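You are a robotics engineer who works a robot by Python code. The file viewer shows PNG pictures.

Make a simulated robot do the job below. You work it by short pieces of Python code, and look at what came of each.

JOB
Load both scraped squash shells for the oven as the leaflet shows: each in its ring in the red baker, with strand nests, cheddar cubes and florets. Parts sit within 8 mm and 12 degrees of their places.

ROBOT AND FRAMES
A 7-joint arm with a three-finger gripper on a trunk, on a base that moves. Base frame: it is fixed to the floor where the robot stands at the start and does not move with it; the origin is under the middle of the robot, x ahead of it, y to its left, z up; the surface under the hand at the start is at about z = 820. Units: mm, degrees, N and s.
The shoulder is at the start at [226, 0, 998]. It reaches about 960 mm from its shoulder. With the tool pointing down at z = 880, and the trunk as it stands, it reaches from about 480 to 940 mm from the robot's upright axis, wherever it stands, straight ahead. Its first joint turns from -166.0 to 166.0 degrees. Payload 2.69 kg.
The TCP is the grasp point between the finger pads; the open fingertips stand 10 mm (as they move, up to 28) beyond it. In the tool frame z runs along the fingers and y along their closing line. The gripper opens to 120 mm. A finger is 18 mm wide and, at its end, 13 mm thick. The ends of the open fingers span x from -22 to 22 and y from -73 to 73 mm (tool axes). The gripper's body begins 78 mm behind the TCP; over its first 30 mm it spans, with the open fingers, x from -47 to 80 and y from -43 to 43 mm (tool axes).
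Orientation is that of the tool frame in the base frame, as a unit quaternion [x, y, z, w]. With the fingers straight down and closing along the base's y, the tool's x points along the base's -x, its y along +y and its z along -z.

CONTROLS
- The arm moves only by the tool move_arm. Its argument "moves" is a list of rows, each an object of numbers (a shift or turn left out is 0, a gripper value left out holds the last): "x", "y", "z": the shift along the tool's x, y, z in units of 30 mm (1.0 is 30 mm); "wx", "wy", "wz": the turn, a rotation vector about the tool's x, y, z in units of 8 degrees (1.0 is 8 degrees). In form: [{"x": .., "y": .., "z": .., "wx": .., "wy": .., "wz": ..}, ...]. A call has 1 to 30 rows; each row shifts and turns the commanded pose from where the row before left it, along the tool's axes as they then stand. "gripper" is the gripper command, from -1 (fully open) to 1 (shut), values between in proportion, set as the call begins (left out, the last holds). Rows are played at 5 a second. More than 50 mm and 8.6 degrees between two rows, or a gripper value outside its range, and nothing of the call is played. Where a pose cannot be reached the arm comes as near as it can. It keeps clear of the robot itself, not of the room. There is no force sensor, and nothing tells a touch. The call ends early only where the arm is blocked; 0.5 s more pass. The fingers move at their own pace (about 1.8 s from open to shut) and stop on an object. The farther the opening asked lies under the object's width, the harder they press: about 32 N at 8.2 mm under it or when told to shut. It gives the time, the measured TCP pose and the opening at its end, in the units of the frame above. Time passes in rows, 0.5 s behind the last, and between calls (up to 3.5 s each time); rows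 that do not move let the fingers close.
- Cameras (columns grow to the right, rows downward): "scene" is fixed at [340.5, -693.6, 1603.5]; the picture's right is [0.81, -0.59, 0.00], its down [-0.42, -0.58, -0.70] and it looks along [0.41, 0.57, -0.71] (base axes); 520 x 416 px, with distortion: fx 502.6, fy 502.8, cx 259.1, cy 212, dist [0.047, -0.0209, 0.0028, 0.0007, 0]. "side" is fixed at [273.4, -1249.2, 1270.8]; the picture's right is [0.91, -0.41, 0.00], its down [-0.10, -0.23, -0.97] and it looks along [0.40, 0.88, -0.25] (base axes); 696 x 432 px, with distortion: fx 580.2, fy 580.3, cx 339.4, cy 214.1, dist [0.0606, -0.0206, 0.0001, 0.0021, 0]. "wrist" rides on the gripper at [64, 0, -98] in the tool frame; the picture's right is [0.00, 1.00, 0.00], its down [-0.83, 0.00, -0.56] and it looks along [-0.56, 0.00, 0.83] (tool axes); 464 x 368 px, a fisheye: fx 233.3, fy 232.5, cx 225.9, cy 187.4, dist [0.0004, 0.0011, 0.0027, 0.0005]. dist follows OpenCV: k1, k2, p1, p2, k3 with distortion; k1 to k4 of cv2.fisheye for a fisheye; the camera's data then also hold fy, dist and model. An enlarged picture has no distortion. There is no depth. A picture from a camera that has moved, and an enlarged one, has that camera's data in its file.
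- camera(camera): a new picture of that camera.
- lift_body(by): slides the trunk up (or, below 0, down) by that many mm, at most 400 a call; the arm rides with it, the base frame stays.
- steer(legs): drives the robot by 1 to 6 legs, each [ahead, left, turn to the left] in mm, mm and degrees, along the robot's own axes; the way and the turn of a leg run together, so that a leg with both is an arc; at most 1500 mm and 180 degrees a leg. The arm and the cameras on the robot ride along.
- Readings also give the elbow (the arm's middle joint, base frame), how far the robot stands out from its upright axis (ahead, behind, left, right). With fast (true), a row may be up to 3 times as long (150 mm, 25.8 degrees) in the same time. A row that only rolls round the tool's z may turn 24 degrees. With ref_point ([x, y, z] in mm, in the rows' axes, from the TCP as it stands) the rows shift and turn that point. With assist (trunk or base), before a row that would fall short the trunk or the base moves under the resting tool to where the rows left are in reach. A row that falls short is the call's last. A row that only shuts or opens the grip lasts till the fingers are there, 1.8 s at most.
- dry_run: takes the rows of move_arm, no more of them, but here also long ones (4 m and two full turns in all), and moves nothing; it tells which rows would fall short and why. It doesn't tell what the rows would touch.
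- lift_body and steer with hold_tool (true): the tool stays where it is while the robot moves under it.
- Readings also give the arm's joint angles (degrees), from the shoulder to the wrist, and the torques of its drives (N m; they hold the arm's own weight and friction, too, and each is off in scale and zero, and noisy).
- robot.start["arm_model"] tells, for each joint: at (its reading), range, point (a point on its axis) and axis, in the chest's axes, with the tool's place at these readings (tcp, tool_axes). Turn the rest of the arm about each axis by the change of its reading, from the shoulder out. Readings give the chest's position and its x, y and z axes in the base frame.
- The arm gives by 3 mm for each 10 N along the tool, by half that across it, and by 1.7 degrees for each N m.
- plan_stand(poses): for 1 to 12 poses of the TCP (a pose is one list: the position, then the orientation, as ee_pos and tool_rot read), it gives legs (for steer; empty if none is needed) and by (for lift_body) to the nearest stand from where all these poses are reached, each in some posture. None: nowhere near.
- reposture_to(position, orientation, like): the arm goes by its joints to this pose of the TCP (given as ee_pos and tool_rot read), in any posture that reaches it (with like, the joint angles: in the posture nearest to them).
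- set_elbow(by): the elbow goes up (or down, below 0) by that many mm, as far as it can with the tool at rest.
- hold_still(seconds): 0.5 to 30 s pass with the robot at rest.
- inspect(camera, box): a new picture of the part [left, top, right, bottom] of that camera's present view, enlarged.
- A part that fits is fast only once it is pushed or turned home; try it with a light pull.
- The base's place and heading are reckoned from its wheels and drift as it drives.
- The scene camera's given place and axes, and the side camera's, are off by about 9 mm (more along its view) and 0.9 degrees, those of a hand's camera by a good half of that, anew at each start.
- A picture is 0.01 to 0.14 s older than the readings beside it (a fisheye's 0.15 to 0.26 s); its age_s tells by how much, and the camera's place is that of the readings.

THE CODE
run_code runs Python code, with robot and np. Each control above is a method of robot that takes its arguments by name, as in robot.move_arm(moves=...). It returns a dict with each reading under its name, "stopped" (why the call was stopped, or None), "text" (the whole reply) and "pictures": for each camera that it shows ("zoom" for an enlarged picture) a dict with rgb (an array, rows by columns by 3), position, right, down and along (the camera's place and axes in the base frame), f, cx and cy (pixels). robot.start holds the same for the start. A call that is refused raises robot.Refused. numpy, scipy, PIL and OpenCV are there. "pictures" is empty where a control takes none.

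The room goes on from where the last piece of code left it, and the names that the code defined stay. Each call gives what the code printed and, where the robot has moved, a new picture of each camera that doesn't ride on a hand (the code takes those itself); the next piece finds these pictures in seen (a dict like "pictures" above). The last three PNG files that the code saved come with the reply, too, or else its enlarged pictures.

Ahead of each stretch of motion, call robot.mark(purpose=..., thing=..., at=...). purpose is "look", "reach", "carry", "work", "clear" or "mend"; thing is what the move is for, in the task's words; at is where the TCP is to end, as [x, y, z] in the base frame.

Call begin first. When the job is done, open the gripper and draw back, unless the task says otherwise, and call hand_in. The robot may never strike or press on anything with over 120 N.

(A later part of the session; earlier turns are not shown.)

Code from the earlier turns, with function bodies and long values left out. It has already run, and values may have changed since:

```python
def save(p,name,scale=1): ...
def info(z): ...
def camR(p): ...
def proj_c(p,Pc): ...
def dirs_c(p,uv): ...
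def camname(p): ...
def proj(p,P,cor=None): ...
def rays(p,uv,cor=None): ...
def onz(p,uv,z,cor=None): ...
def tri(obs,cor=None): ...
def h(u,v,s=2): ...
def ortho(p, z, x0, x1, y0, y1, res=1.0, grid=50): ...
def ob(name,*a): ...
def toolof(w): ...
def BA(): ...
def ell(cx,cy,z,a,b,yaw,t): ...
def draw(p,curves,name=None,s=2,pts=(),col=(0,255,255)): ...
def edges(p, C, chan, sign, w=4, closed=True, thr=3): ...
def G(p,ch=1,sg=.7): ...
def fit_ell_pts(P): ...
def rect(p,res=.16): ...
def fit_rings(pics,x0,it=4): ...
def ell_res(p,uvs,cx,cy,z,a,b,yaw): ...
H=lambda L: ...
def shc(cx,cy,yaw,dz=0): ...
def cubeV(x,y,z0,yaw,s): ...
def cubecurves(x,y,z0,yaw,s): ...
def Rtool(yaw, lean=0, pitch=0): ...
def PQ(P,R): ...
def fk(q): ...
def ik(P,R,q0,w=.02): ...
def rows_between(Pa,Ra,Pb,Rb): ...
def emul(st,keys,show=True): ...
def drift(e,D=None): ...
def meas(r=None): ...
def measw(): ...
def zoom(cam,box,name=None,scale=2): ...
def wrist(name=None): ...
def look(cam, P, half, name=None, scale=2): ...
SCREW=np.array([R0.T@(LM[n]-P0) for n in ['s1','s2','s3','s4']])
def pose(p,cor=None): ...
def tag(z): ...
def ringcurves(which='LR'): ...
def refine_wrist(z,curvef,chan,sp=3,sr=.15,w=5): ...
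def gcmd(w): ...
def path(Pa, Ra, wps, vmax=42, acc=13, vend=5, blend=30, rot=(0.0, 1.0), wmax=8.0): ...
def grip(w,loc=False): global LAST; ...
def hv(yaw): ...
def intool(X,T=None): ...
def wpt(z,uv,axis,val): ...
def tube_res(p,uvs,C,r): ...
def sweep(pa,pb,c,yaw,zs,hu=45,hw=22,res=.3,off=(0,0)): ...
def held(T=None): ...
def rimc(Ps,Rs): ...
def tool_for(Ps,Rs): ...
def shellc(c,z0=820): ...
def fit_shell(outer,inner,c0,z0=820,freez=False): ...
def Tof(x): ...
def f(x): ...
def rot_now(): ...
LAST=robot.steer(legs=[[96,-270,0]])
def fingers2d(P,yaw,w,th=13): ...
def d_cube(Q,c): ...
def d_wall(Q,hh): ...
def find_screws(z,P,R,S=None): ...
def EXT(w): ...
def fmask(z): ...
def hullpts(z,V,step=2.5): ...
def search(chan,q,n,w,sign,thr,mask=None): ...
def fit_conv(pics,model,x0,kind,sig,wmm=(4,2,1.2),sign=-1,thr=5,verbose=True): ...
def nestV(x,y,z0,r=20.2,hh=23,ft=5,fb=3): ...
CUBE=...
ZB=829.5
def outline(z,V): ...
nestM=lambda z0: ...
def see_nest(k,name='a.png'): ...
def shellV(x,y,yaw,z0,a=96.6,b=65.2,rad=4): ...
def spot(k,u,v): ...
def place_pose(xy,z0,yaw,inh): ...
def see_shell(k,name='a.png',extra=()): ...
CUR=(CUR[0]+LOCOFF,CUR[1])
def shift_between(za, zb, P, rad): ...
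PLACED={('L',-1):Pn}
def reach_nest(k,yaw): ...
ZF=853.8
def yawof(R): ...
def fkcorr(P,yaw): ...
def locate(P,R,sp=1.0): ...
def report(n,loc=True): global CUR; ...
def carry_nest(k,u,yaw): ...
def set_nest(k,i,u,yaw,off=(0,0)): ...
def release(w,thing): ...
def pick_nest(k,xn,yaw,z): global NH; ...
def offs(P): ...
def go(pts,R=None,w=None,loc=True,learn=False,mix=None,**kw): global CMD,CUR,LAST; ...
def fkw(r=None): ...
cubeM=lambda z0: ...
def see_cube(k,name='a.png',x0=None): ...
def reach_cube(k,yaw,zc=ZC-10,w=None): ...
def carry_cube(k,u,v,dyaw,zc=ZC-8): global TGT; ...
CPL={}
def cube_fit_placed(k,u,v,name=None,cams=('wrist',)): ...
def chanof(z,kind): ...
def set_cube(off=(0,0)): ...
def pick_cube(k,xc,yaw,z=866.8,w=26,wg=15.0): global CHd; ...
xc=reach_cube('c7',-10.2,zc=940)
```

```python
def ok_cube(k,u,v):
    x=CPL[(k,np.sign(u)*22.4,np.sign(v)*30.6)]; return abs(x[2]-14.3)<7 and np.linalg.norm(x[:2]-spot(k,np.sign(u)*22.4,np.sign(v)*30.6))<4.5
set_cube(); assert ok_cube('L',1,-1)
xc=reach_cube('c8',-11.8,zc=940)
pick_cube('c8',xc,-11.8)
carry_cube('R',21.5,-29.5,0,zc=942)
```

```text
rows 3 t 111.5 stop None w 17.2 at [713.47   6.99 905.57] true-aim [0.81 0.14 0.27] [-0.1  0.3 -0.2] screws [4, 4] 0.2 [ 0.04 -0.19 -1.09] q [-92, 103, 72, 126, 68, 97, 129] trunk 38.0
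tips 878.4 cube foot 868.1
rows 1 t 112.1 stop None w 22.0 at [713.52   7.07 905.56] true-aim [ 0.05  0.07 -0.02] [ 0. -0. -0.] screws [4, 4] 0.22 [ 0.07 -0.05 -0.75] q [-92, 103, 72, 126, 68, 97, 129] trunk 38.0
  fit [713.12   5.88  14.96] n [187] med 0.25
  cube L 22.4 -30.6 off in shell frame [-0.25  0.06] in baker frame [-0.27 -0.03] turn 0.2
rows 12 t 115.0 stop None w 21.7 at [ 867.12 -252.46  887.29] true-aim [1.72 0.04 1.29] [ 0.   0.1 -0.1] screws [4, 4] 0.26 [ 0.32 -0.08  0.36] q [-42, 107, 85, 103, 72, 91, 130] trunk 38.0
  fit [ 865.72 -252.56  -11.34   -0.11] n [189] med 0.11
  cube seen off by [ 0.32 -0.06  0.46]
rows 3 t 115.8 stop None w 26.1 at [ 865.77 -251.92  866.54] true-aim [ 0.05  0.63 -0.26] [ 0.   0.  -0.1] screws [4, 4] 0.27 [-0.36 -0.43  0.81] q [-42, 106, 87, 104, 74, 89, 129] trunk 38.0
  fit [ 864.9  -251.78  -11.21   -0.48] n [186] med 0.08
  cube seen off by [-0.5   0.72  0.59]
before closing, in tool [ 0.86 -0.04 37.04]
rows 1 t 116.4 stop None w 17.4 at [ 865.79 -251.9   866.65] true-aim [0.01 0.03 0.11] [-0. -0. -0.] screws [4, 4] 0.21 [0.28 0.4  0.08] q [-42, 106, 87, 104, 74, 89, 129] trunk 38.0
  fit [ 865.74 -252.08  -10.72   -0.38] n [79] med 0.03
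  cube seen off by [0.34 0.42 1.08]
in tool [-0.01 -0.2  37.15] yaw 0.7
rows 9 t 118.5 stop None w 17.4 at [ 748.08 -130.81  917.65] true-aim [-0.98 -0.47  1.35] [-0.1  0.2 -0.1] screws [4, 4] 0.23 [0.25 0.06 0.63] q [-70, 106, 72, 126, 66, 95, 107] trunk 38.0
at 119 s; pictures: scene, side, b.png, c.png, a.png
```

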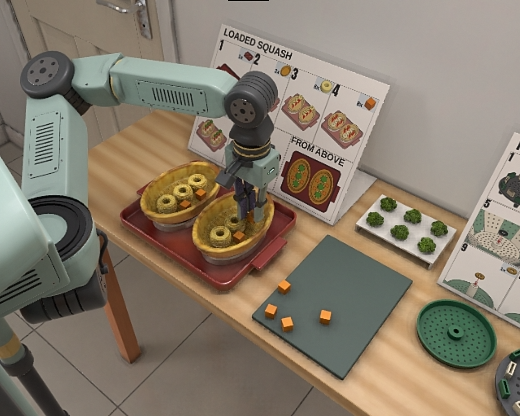

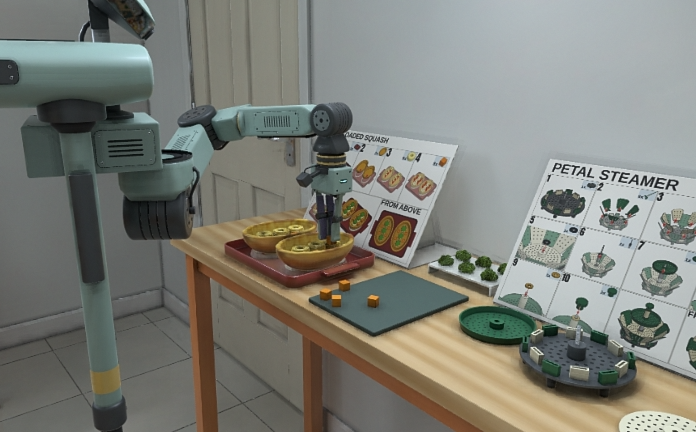

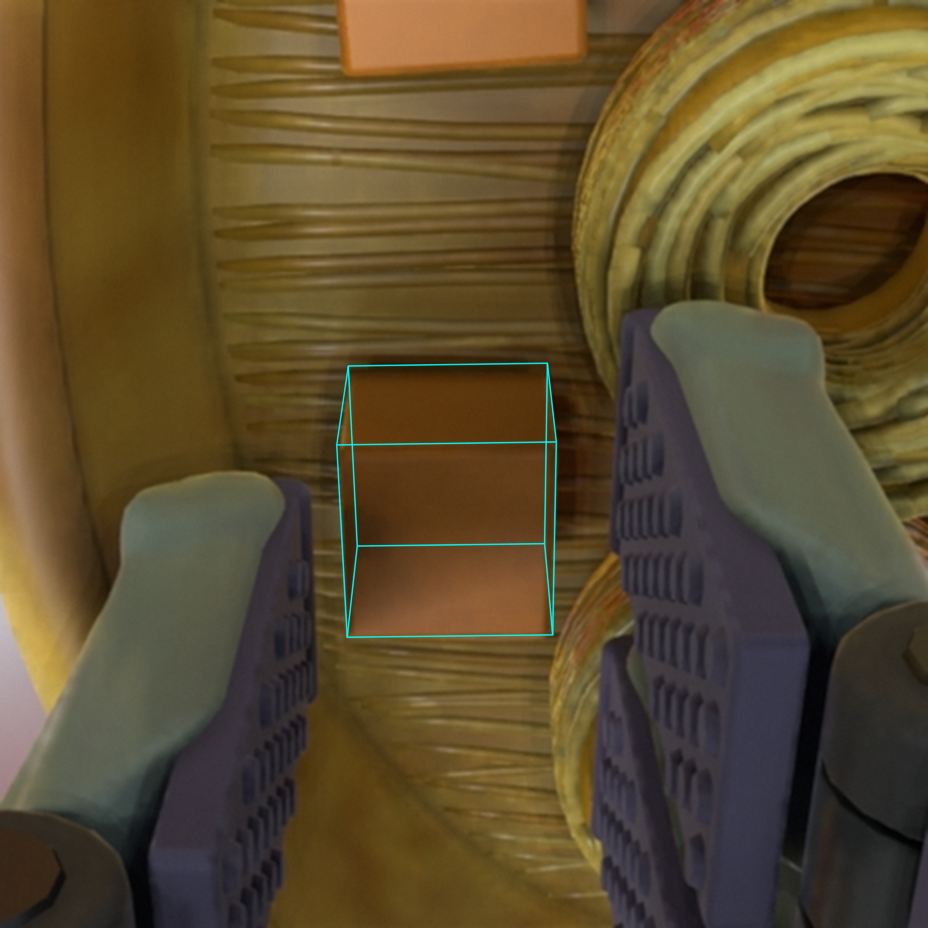

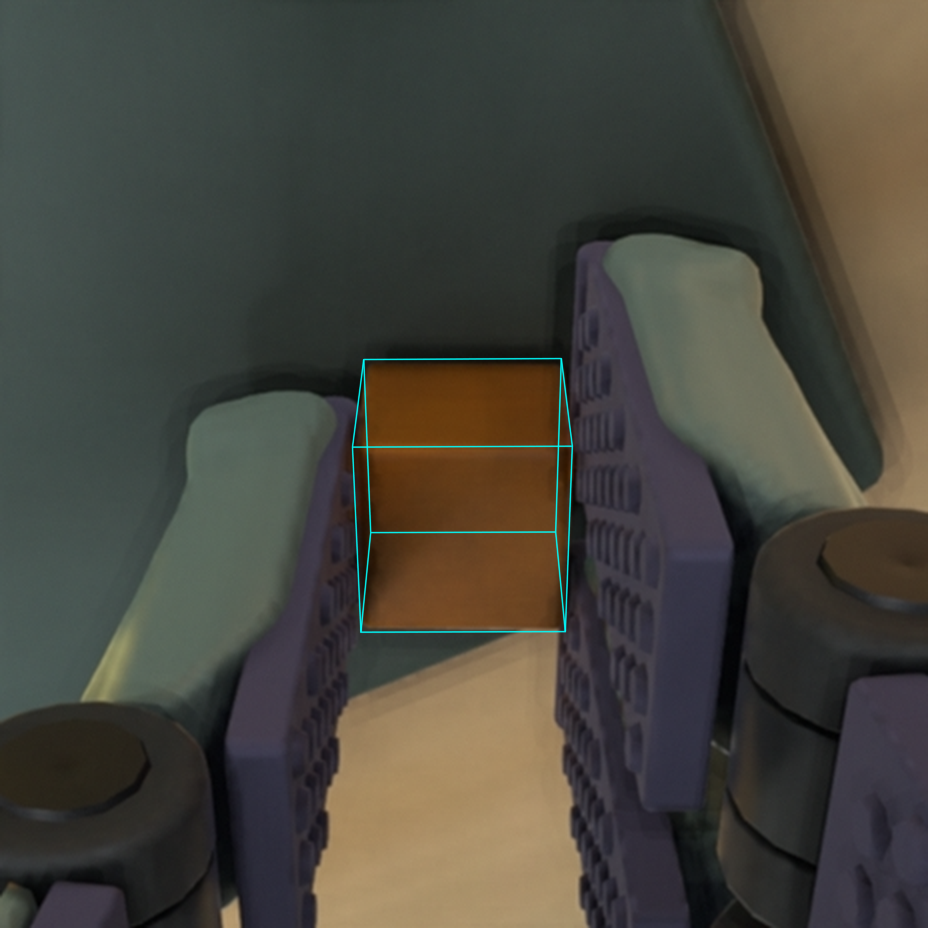

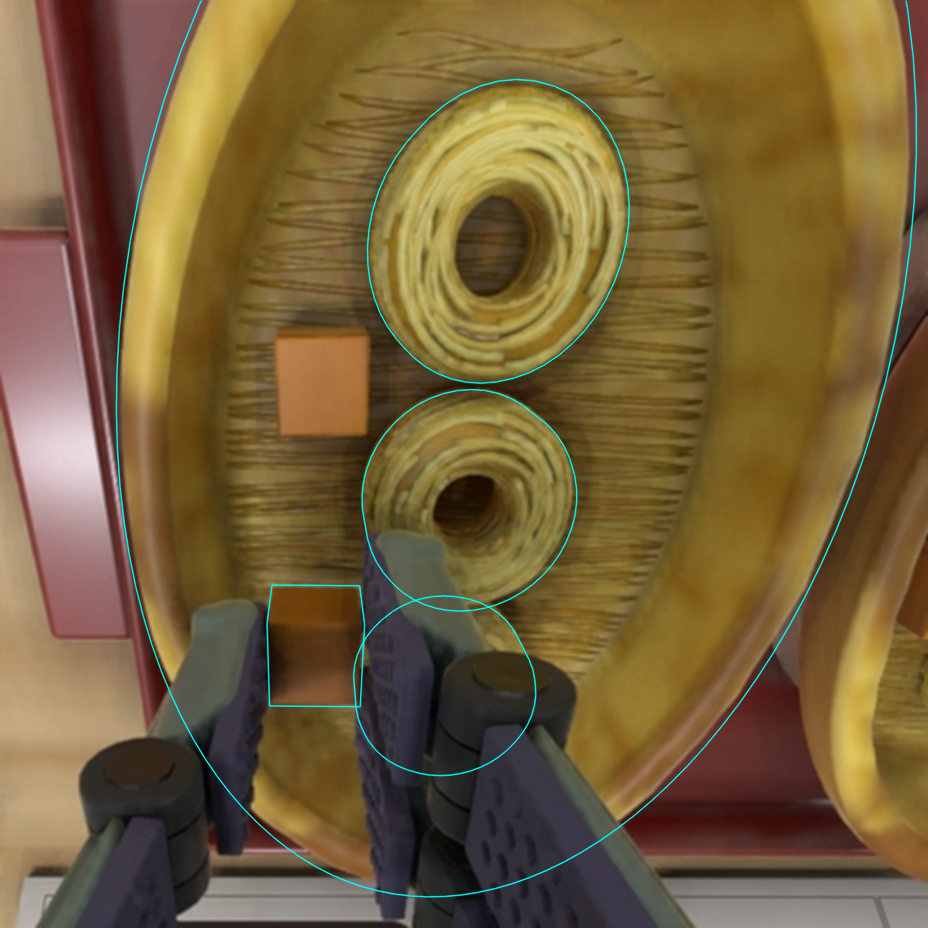

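```python
set_cube(); assert ok_cube('R',1,-1)
xc=reach_cube('c3',37.2,zc=940)
pick_cube('c3',xc,37.2)
carry_cube('L',22.4,30.3,90,zc=942)
zs_=look('scene',CUR[0]+[0,0,60],110,'s.png'); zd=look('side',CUR[0]+[0,0,50],170,'d.png')
```

```text
rows 3 t 119.3 stop None w 17.4 at [ 750.11 -130.48  905.43] true-aim [ 1.05 -0.14  0.13] [-0.2  0.2 -0.1] screws [4, 4] 0.25 [0.23 0.24 0.25] q [-70, 106, 73, 126, 67, 94, 107] trunk 38.0
tips 878.2 cube foot 868.3
rows 1 t 119.9 stop None w 21.9 at [ 750.03 -130.71  905.2 ] true-aim [-0.07 -0.24 -0.22] [ 0. -0. -0.] screws [4, 4] 0.24 [ 0.07 -0.08 -0.06] q [-70, 106, 73, 126, 67, 94, 107] trunk 38.0
  fit [ 749.98 -131.58   14.46] n [184] med 0.21
  cube R 22.4 -30.6 off in shell frame [-0.33 -0.32] in baker frame [ 0.32 -1.  ] turn -0.3
rows 10 t 122.3 stop None w 21.9 at [ 733.27 -362.86  885.57] true-aim [-0.63  0.04 -0.43] [-0.1 -0.1 -0.1] screws [0, 4] 0.67 [-0.49  0.29  0.49] q [-32, 109, 81, 120, 69, 88, 54] trunk 38.0
  fit [ 732.46 -363.63   37.93   -0.25] n [188] med 0.1
  cube seen off by [-1.44 -0.73  0.73]
  screw fix doubtful [-0.67  0.54  0.85] 1.74
rows 3 t 123.3 stop None w 26.2 at [ 732.67 -363.54  865.85] true-aim [ 0.2   0.1  -0.95] [-0.1 -0.1 -0.3] screws [0, 0] None [0. 0. 0.] q [-31, 108, 83, 121, 71, 86, 52] trunk 38.0
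  fit [ 732.45 -364.44   38.16   -0.58] n [184] med 0.05
  cube seen off by [-1.45 -1.54  0.96]
before closing, in tool [ 0.72 -0.49 36.36]
rows 1 t 123.8 stop None w 17.1 at [ 731.97 -362.76  866.43] true-aim [-0.7   0.77  0.57] [-0.   0.   0.6] screws [0, 3] 0.16 [-0.9   0.69  0.85] q [-31, 108, 83, 121, 71, 86, 52] trunk 38.0
  fit [ 732.6  -363.14   38.06   -0.41] n [78] med 0.02
  cube seen off by [-1.3  -0.24  0.86]
in tool [-0.28 -0.59 36.93] yaw -0.1
rows 15 t 127.2 stop None w 17.1 at [698.85  66.1  916.69] true-aim [-0.9   1.15  0.39] [-0.1 -0.1 -0.1] screws [0, 0] None [0. 0. 0.] q [-99, 104, 72, 122, 69, 97, 49] trunk 38.0
at 127 s; pictures: scene, side, a.png, s.png, d.png
```

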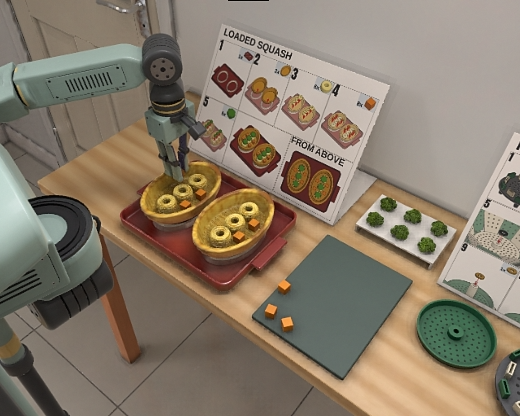

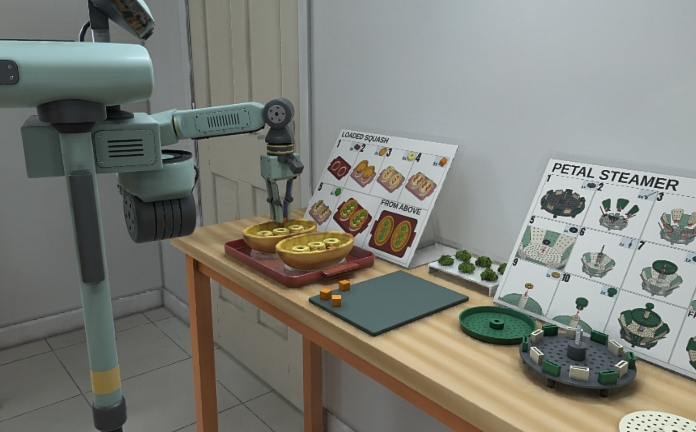

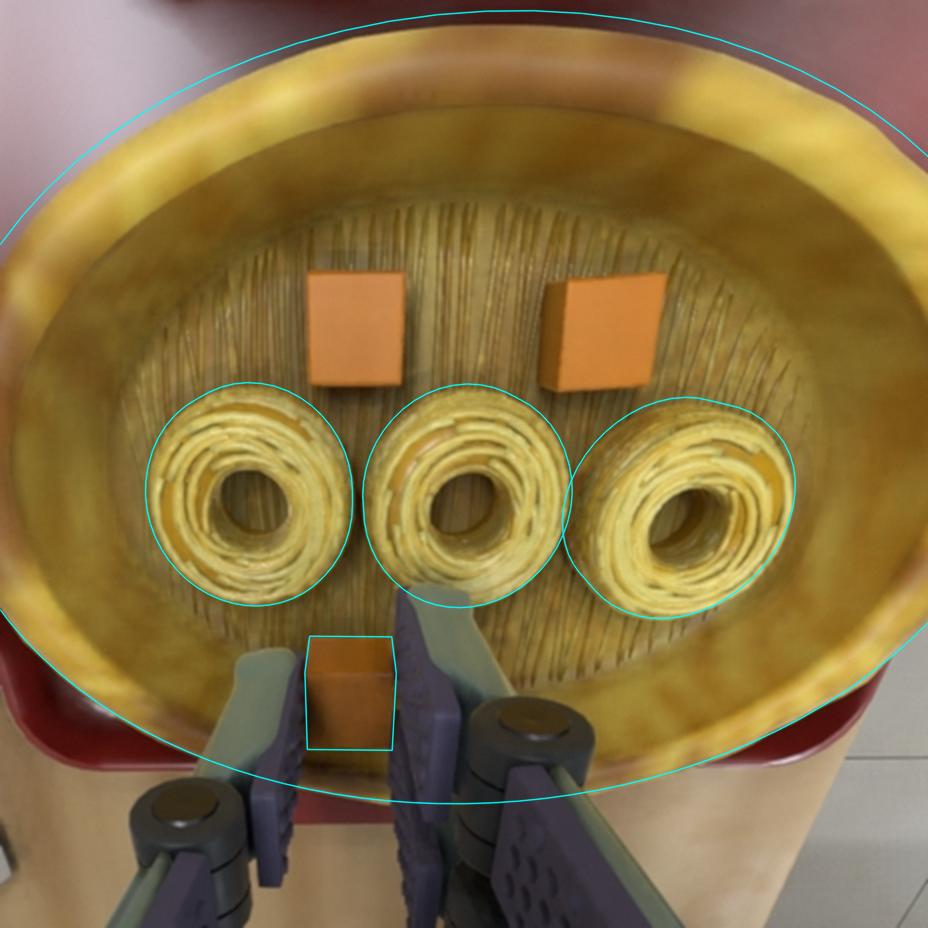

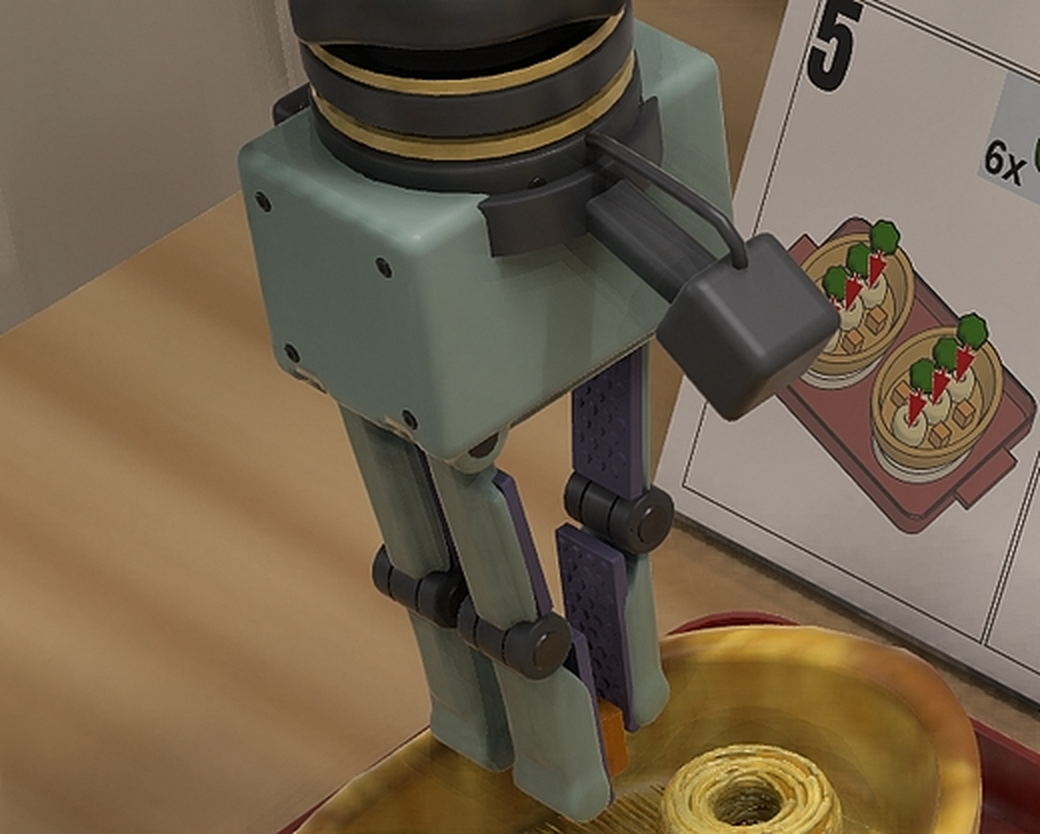

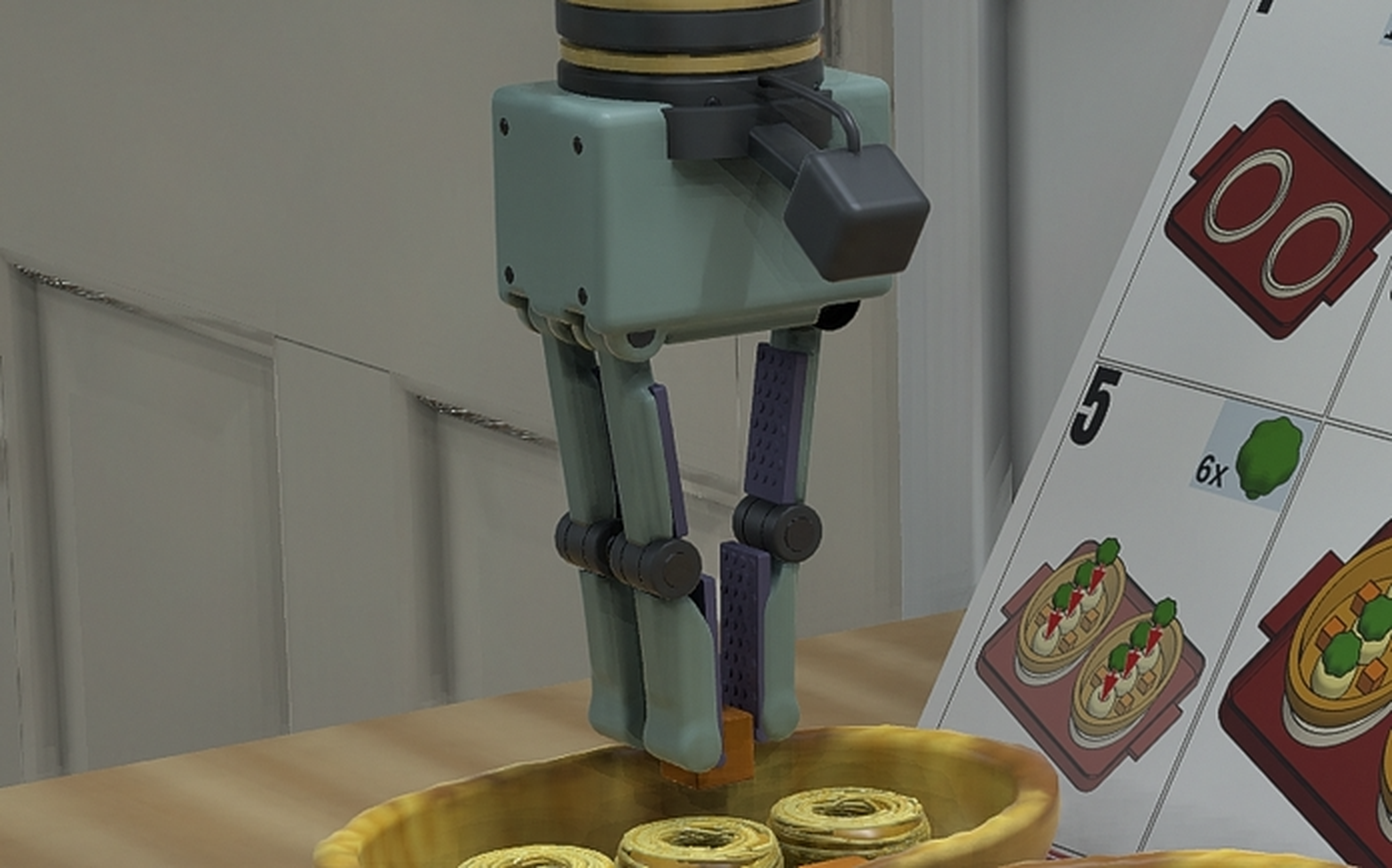

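```python
S2=np.array([[17,43.8,-128.0],[-17,43.8,-128.0],[17,43.8,-92.1],[-17,43.8,-92.1]]); SCREWS=[SCREW,S2]
print(CUR[0],locate(*CUR,sp=5))
WL_top=look('wrist',[*spot('L',0,0),875],62,'a.png')
```

```text
[698.85  66.1  916.69] (array([701.31,  64.54, 916.52]), [4, 4], 0.12)
at 127 s; pictures: a.png
```

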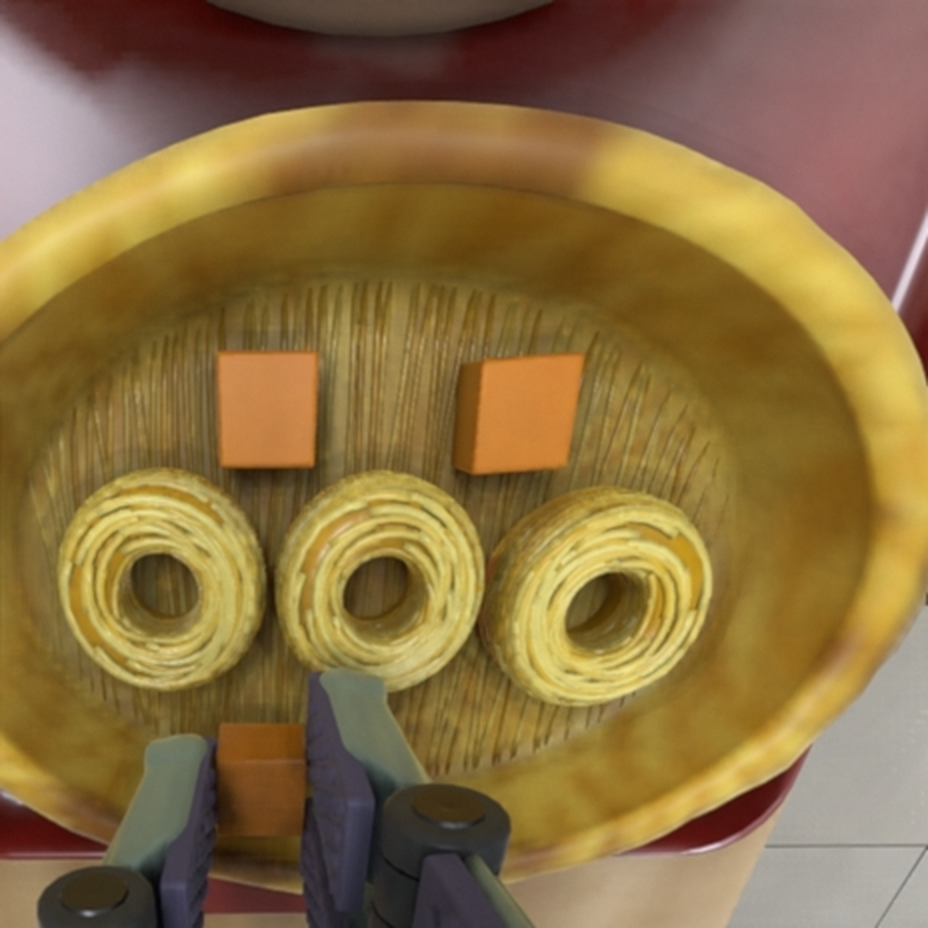

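```python
LOCOFF=np.zeros(3); SCREW=SCREW+[0,1.3,0]; S2=S2+[.7,-1.7,0]; SCREWS=[SCREW,S2]
report(0)
set_cube(); assert ok_cube('L',1,1)
xc=reach_cube('c4',99,zc=940)
pick_cube('c4',xc,99)
carry_cube('R',22.4,30.3,90,zc=942)
WR_top=look('wrist',[*spot('R',0,0),875],62)
```

```text
rows 0 t 127.2 stop None w 17.1 at [699.47  66.1  916.54] true-aim [ 0.63 -0.   -0.16] [0. 0. 0.] screws [4, 4] 0.11 [ 0.63 -0.   -0.16] q [-99, 104, 72, 122, 69, 97, 49] trunk 38.0
rows 3 t 128.1 stop None w 17.1 at [700.23  64.99 905.45] true-aim [0.48 0.05 0.15] [-0.  -0.2 -0.2] screws [4, 4] 0.08 [-0.47  0.31  0.14] q [-99, 103, 73, 123, 70, 96, 49] trunk 38.0
tips 878.2 cube foot 868.5
rows 1 t 128.7 stop None w 22.0 at [700.39  64.93 905.45] true-aim [ 0.16 -0.06 -0.  ] [0. 0. 0.] screws [4, 4] 0.09 [-0.06  0.08  0.07] q [-99, 103, 73, 123, 70, 96, 49] trunk 38.0
  fit [700.53  65.72  14.  ] n [189] med 0.17
  cube L 22.4 30.6 off in shell frame [ 0.94 -0.04] in baker frame [ 2.84 -0.16] turn -0.8
rows 13 t 131.7 stop None w 21.4 at [ 715.96 -271.52  886.51] true-aim [-0.84 -0.72  0.51] [-0.1  0.   0.1] screws [4, 4] 0.6 [-0.55  0.16 -0.63] q [-49, 107, 76, 130, 68, 89, -2] trunk 38.0
  fit [ 717.45 -270.9     9.19   -0.27] n [185] med 0.16
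  cube seen off by [ 0.65 -0.1   0.19]
rows 3 t 132.8 stop None w 25.7 at [ 717.31 -270.57  866.05] true-aim [-0.13  0.33 -0.75] [-0.1  0.1 -0.1] screws [4, 4] 0.14 [0.59 0.07 0.92] q [-48, 106, 79, 131, 71, 88, -3] trunk 38.0
  fit [ 717.13 -271.12    9.7    -0.37] n [187] med 0.09
  cube seen off by [ 0.33 -0.32  0.7 ]
before closing, in tool [ 0.46  0.22 36.55]
rows 1 t 133.3 stop None w 17.5 at [ 717.42 -270.66  865.91] true-aim [ 0.11 -0.09 -0.14] [-0. -0.  0.] screws [4, 4] 0.41 [-0.3  -0.05 -0.03] q [-48, 106, 79, 130, 71, 88, -3] trunk 38.0
  fit [ 717.78 -270.85    9.39   -0.48] n [79] med 0.02
  cube seen off by [ 0.98 -0.05  0.39]
in tool [ 0.19 -0.36 36.41] yaw 0.3
rows 10 t 135.6 stop None w 17.5 at [735.85 -72.04 916.26] true-aim [ 0.62 -0.08 -0.04] [-0.3  0.1  0.2] screws [4, 4] 0.17 [-0.25  0.39 -1.49] q [-78, 102, 69, 126, 68, 99, 24] trunk 38.0
at 136 s; pictures: scene, side, b.png, c.png, a.png
```

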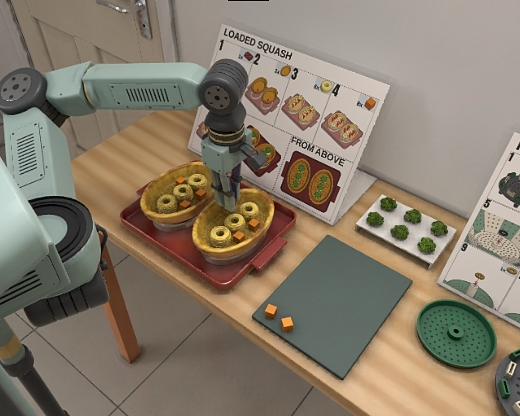

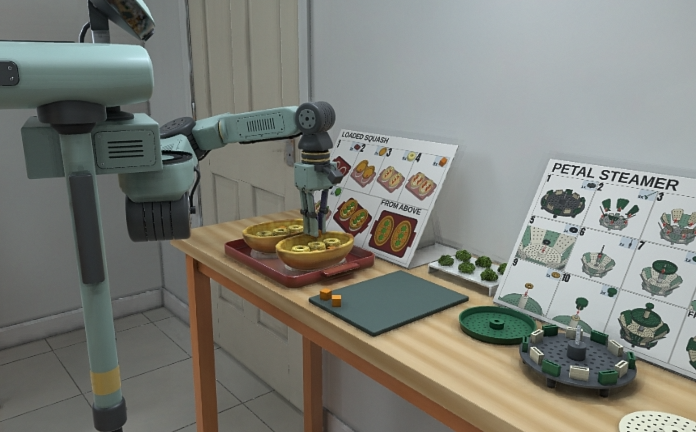

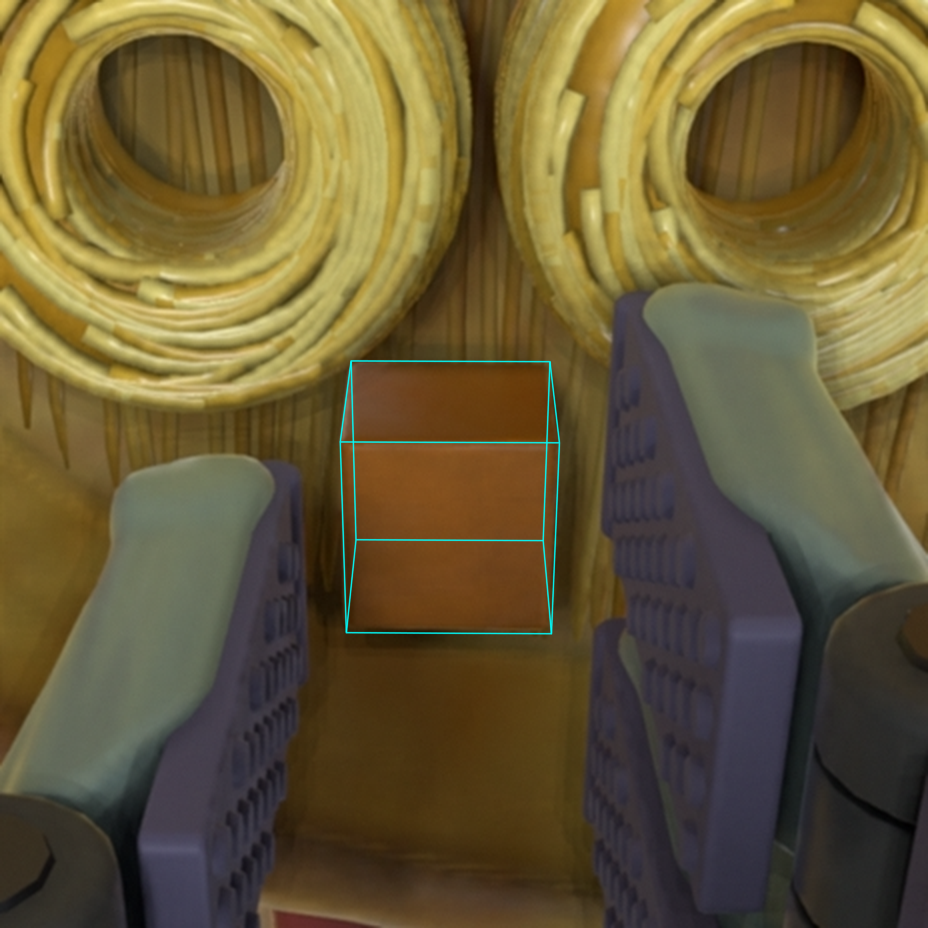

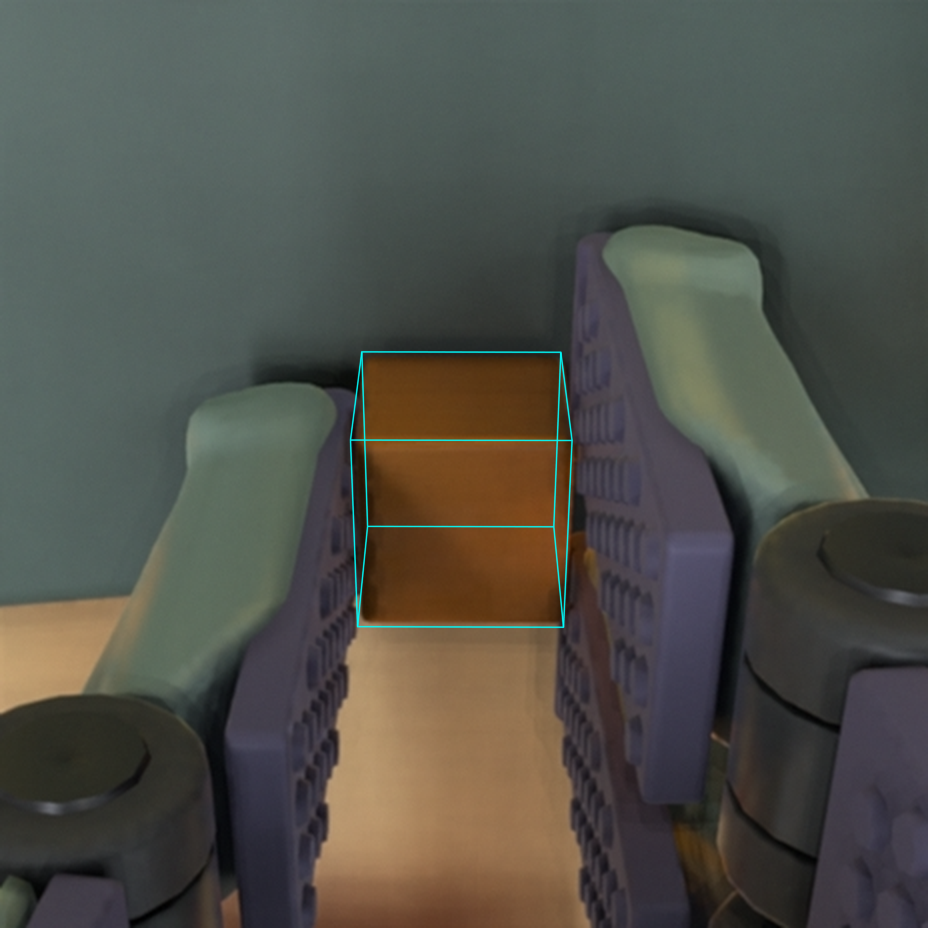

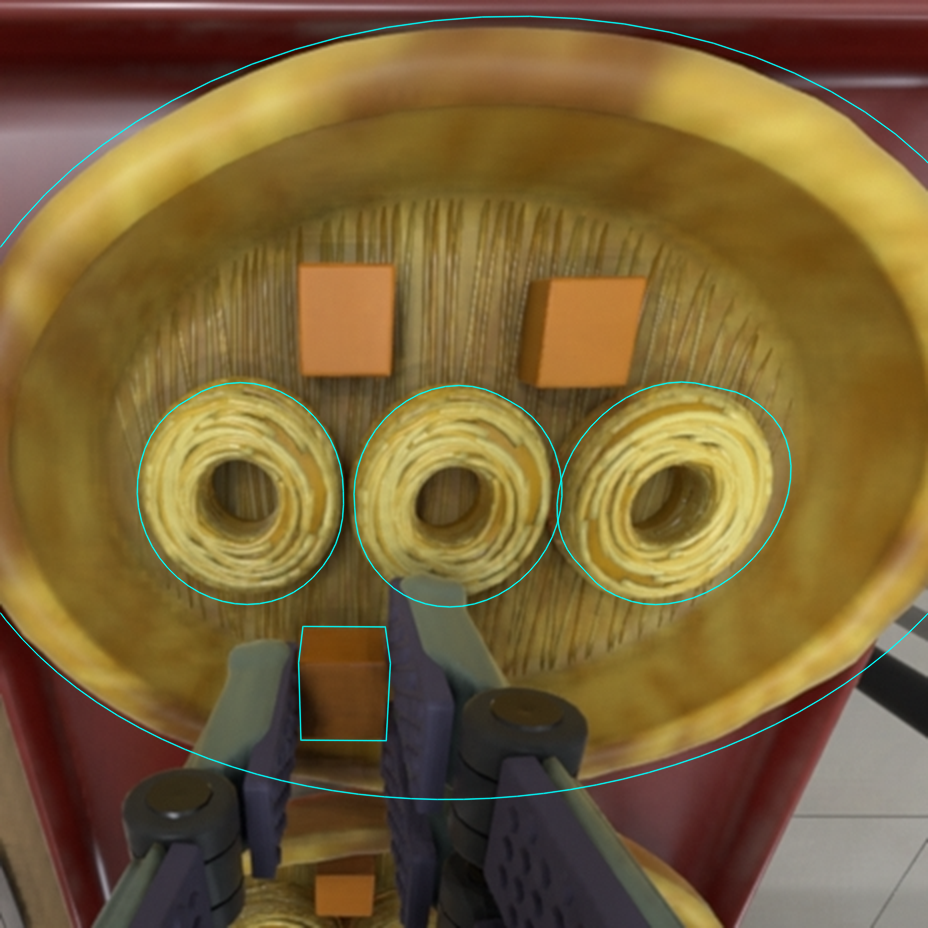

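```python
def padcurves():
    e=EXT(LAST['grip_width']); w2=LAST['grip_width']/2; out=[]
    for x0,x1,sg in ((-9,9,-1),(4,22,1),(-22,-4,1)):
        for xx in (x0,x1):
            prof=[[xx,sg*w2,e-25],[xx,sg*w2,e-1],[xx,sg*(w2+1),e]]+[[xx,sg*(w2+8+4.8*np.sin(a)),e-4.8+4.8*np.cos(a)] for a in np.radians([0,30,60,90,120])]
            out.append(CUR[0]+np.array(prof)@CUR[1].T)
    return out
zd=look('side',CUR[0]-[0,0,32],85); draw(zd,padcurves()+[outline(zd,nestM(ZF+.4)([*P[:2],0])) for kk,P in PLACED.items() if kk[0]=='R'],'a.png')
zs_=look('scene',CUR[0]-[0,0,40],85); draw(zs_,padcurves()+[outline(zs_,nestM(ZF+.4)([*P[:2],0])) for kk,P in PLACED.items() if kk[0]=='R'],'b.png')
```

```text
at 136 s; pictures: a.png, b.png
```

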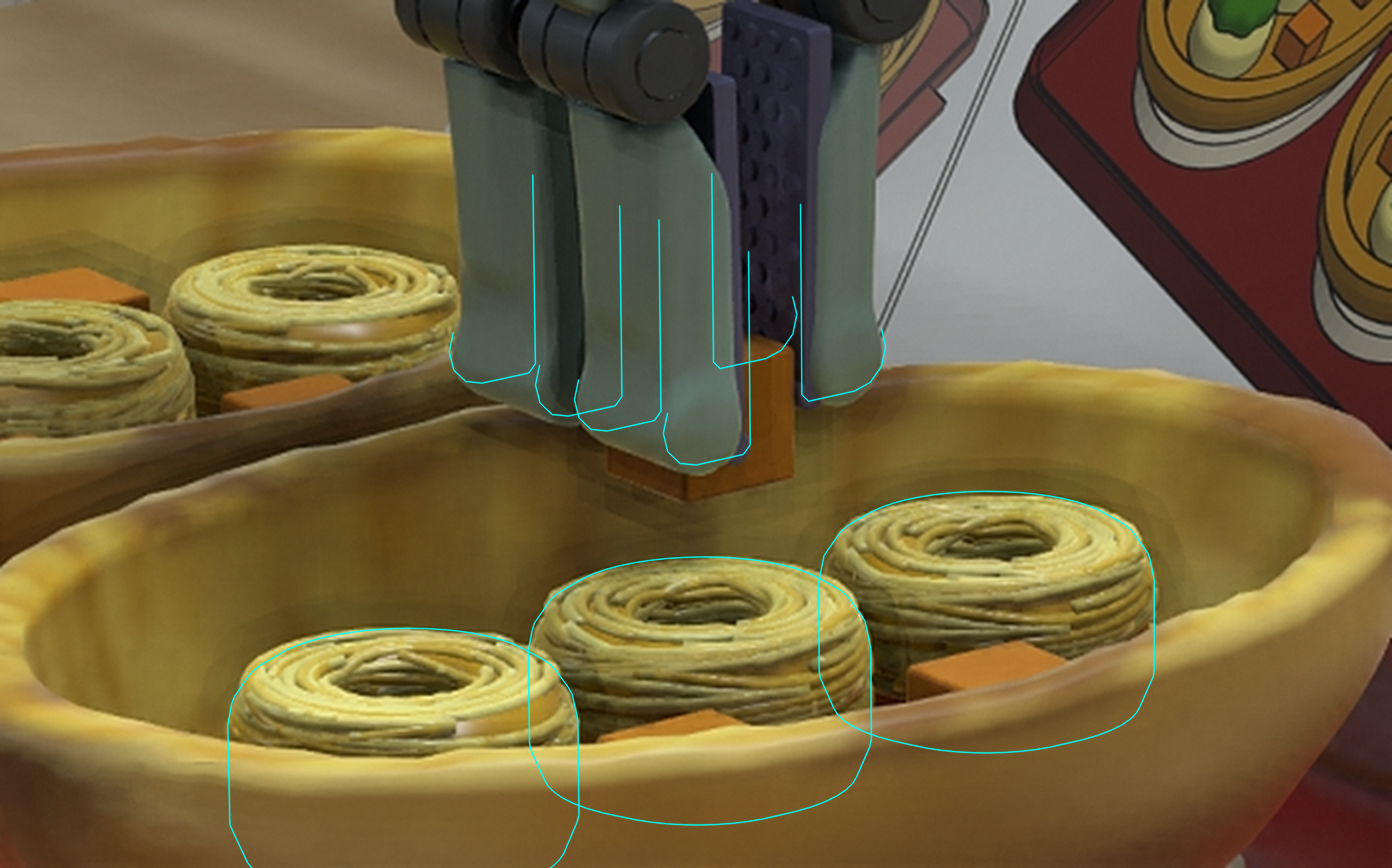

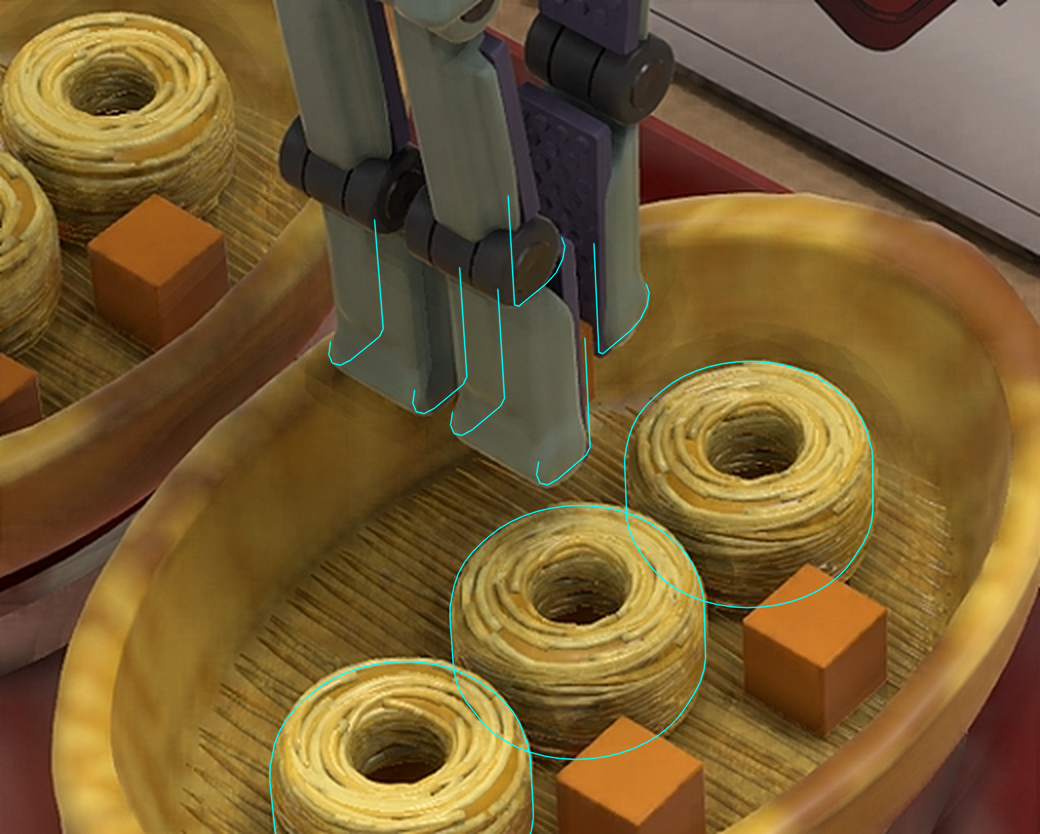

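```python
ZREL=905.8; TGT[0][2]=ZREL
set_cube(); assert ok_cube('R',1,1)
for k,o in (('c1','c2'),('c2','c1')):
    for yaw in (CUBE[k][2]%90+90*j for j in (0,1,2)):
        Q=np.r_[fingers2d(CUBE[k],yaw,25),fingers2d(CUBE[k],yaw,17)]; print(k,round(yaw),round(d_cube(Q,CUBE[o]).min()-.5,1))
```

```text
rows 3 t 136.5 stop None w 17.5 at [734.51 -71.54 905.36] true-aim [-0.71  0.42 -0.44] [-0.2  0.1  0.1] screws [4, 4] 0.2 [0.33 0.21 0.11] q [-79, 101, 70, 127, 69, 98, 24] trunk 38.0
tips 878.2 cube foot 869.0
rows 1 t 137.1 stop None w 21.5 at [733.89 -72.1  905.35] true-aim [-0.62 -0.57 -0.01] [ 0.1 -0.   0.1] screws [4, 4] 0.18 [-0.05 -0.34  0.01] q [-79, 101, 70, 127, 69, 98, 23] trunk 38.0
  fit [734.27 -71.48  15.05] n [189] med 0.24
  cube R 22.4 30.6 off in shell frame [-0.8  0.6] in baker frame [ 0.48 -0.08] turn 0.3
c1 29 -0.2
c1 119 1.6
c1 209 -1.3
c2 66 -2.1
c2 156 4.2
c2 246 10.1
at 137 s; pictures: scene, side, b.png
```

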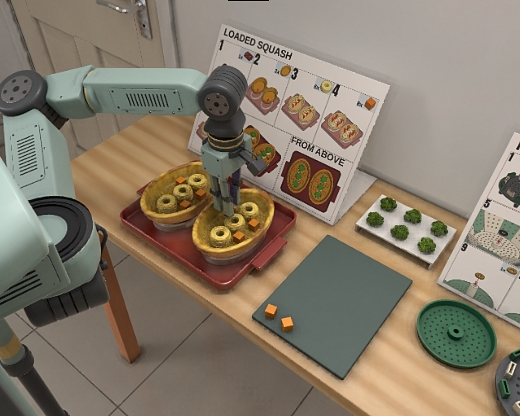

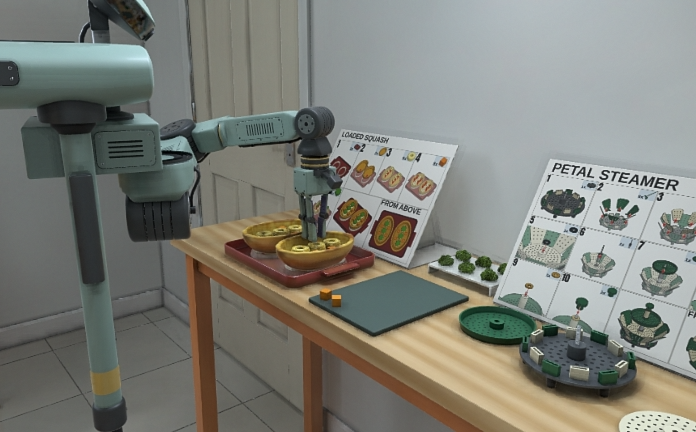

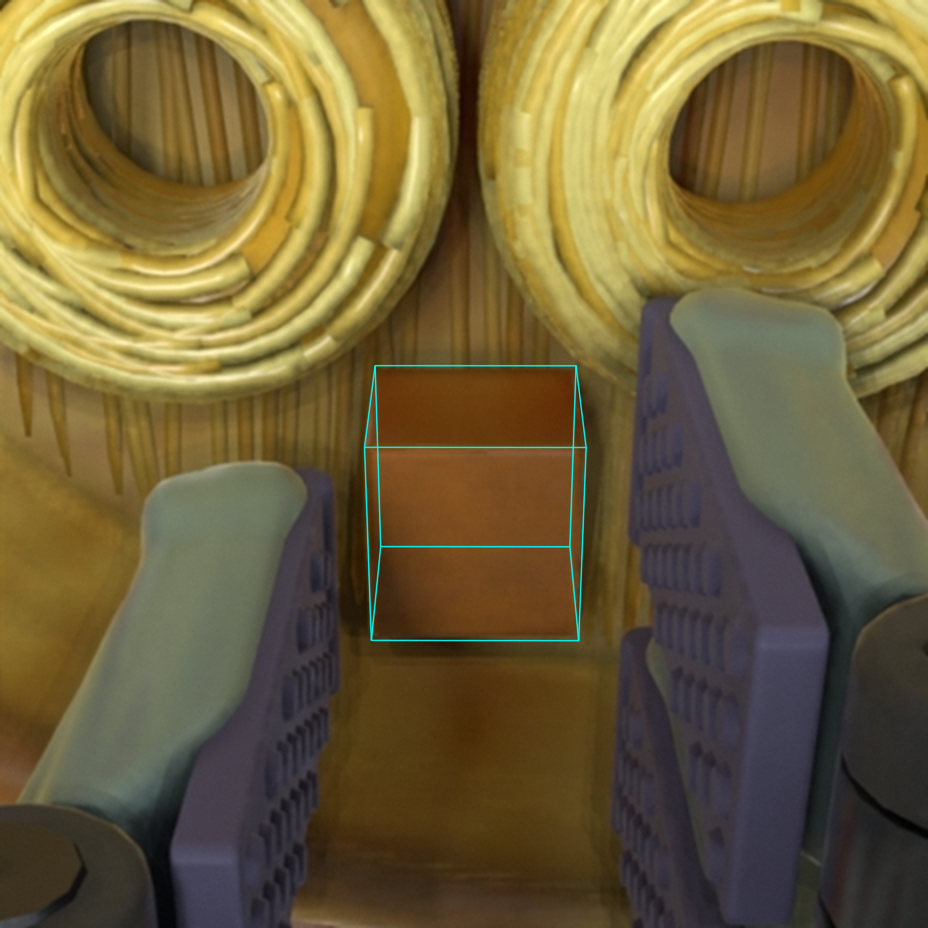

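```python
xc=reach_cube('c2',155.8,zc=940)
pick_cube('c2',xc,155.8,w=25)
carry_cube('L',-21.6,29.4,180,zc=942)
zd=look('side',CUR[0]-[0,0,32],85); draw(zd,padcurves()+[outline(zd,nestM(ZF+.4)([*P[:2],0])) for kk,P in PLACED.items() if kk[0]=='L'],'d.png')
```

```text
rows 11 t 139.7 stop None w 21.5 at [ 670.6  -335.32  885.4 ] true-aim [-1.   -1.12 -0.6 ] [ 0.  -0.2 -0. ] screws [4, 4] 0.16 [-0.68  0.05 -0.45] q [-36, 106, 75, 132, 68, 90, -73] trunk 38.0
  fit [ 672.43 -334.97  -23.67   -0.3 ] n [187] med 0.15
  cube seen off by [ 0.83 -0.77  0.53]
rows 3 t 140.5 stop None w 24.6 at [ 671.8  -334.73  866.98] true-aim [-0.63  0.24  0.18] [ 0.1 -0.1 -0.1] screws [4, 4] 0.18 [0.77 0.05 0.53] q [-36, 105, 78, 133, 70, 89, -74] trunk 38.0
  fit [ 673.59 -334.86  -23.32   -0.55] n [185] med 0.1
  cube seen off by [ 1.99 -0.66  0.88]
before closing, in tool [ 1.65 -0.52 37.48]
rows 1 t 141.0 stop None w 17.3 at [ 671.72 -334.54  866.9 ] true-aim [-0.08  0.19 -0.08] [-0. -0.  0.] screws [4, 4] 0.17 [-0.52 -0.23  0.11] q [-36, 105, 78, 133, 70, 89, -74] trunk 38.0
  fit [ 671.2  -333.97  -22.98   -0.35] n [78] med 0.04
  cube seen off by [-0.4   0.23  1.22]
in tool [-0.77 -0.22 37.4 ] yaw 0.8
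rows 14 t 144.2 stop None w 17.3 at [657.78  53.38 916.55] true-aim [ 0.03 -1.25 -0.25] [ 0.1  0.2 -0. ] screws [4, 4] 0.13 [-0.24 -0.28  0.88] q [-105, 104, 69, 129, 66, 97, -42] trunk 38.0
at 144 s; pictures: scene, side, c.png, a.png, d.png
```

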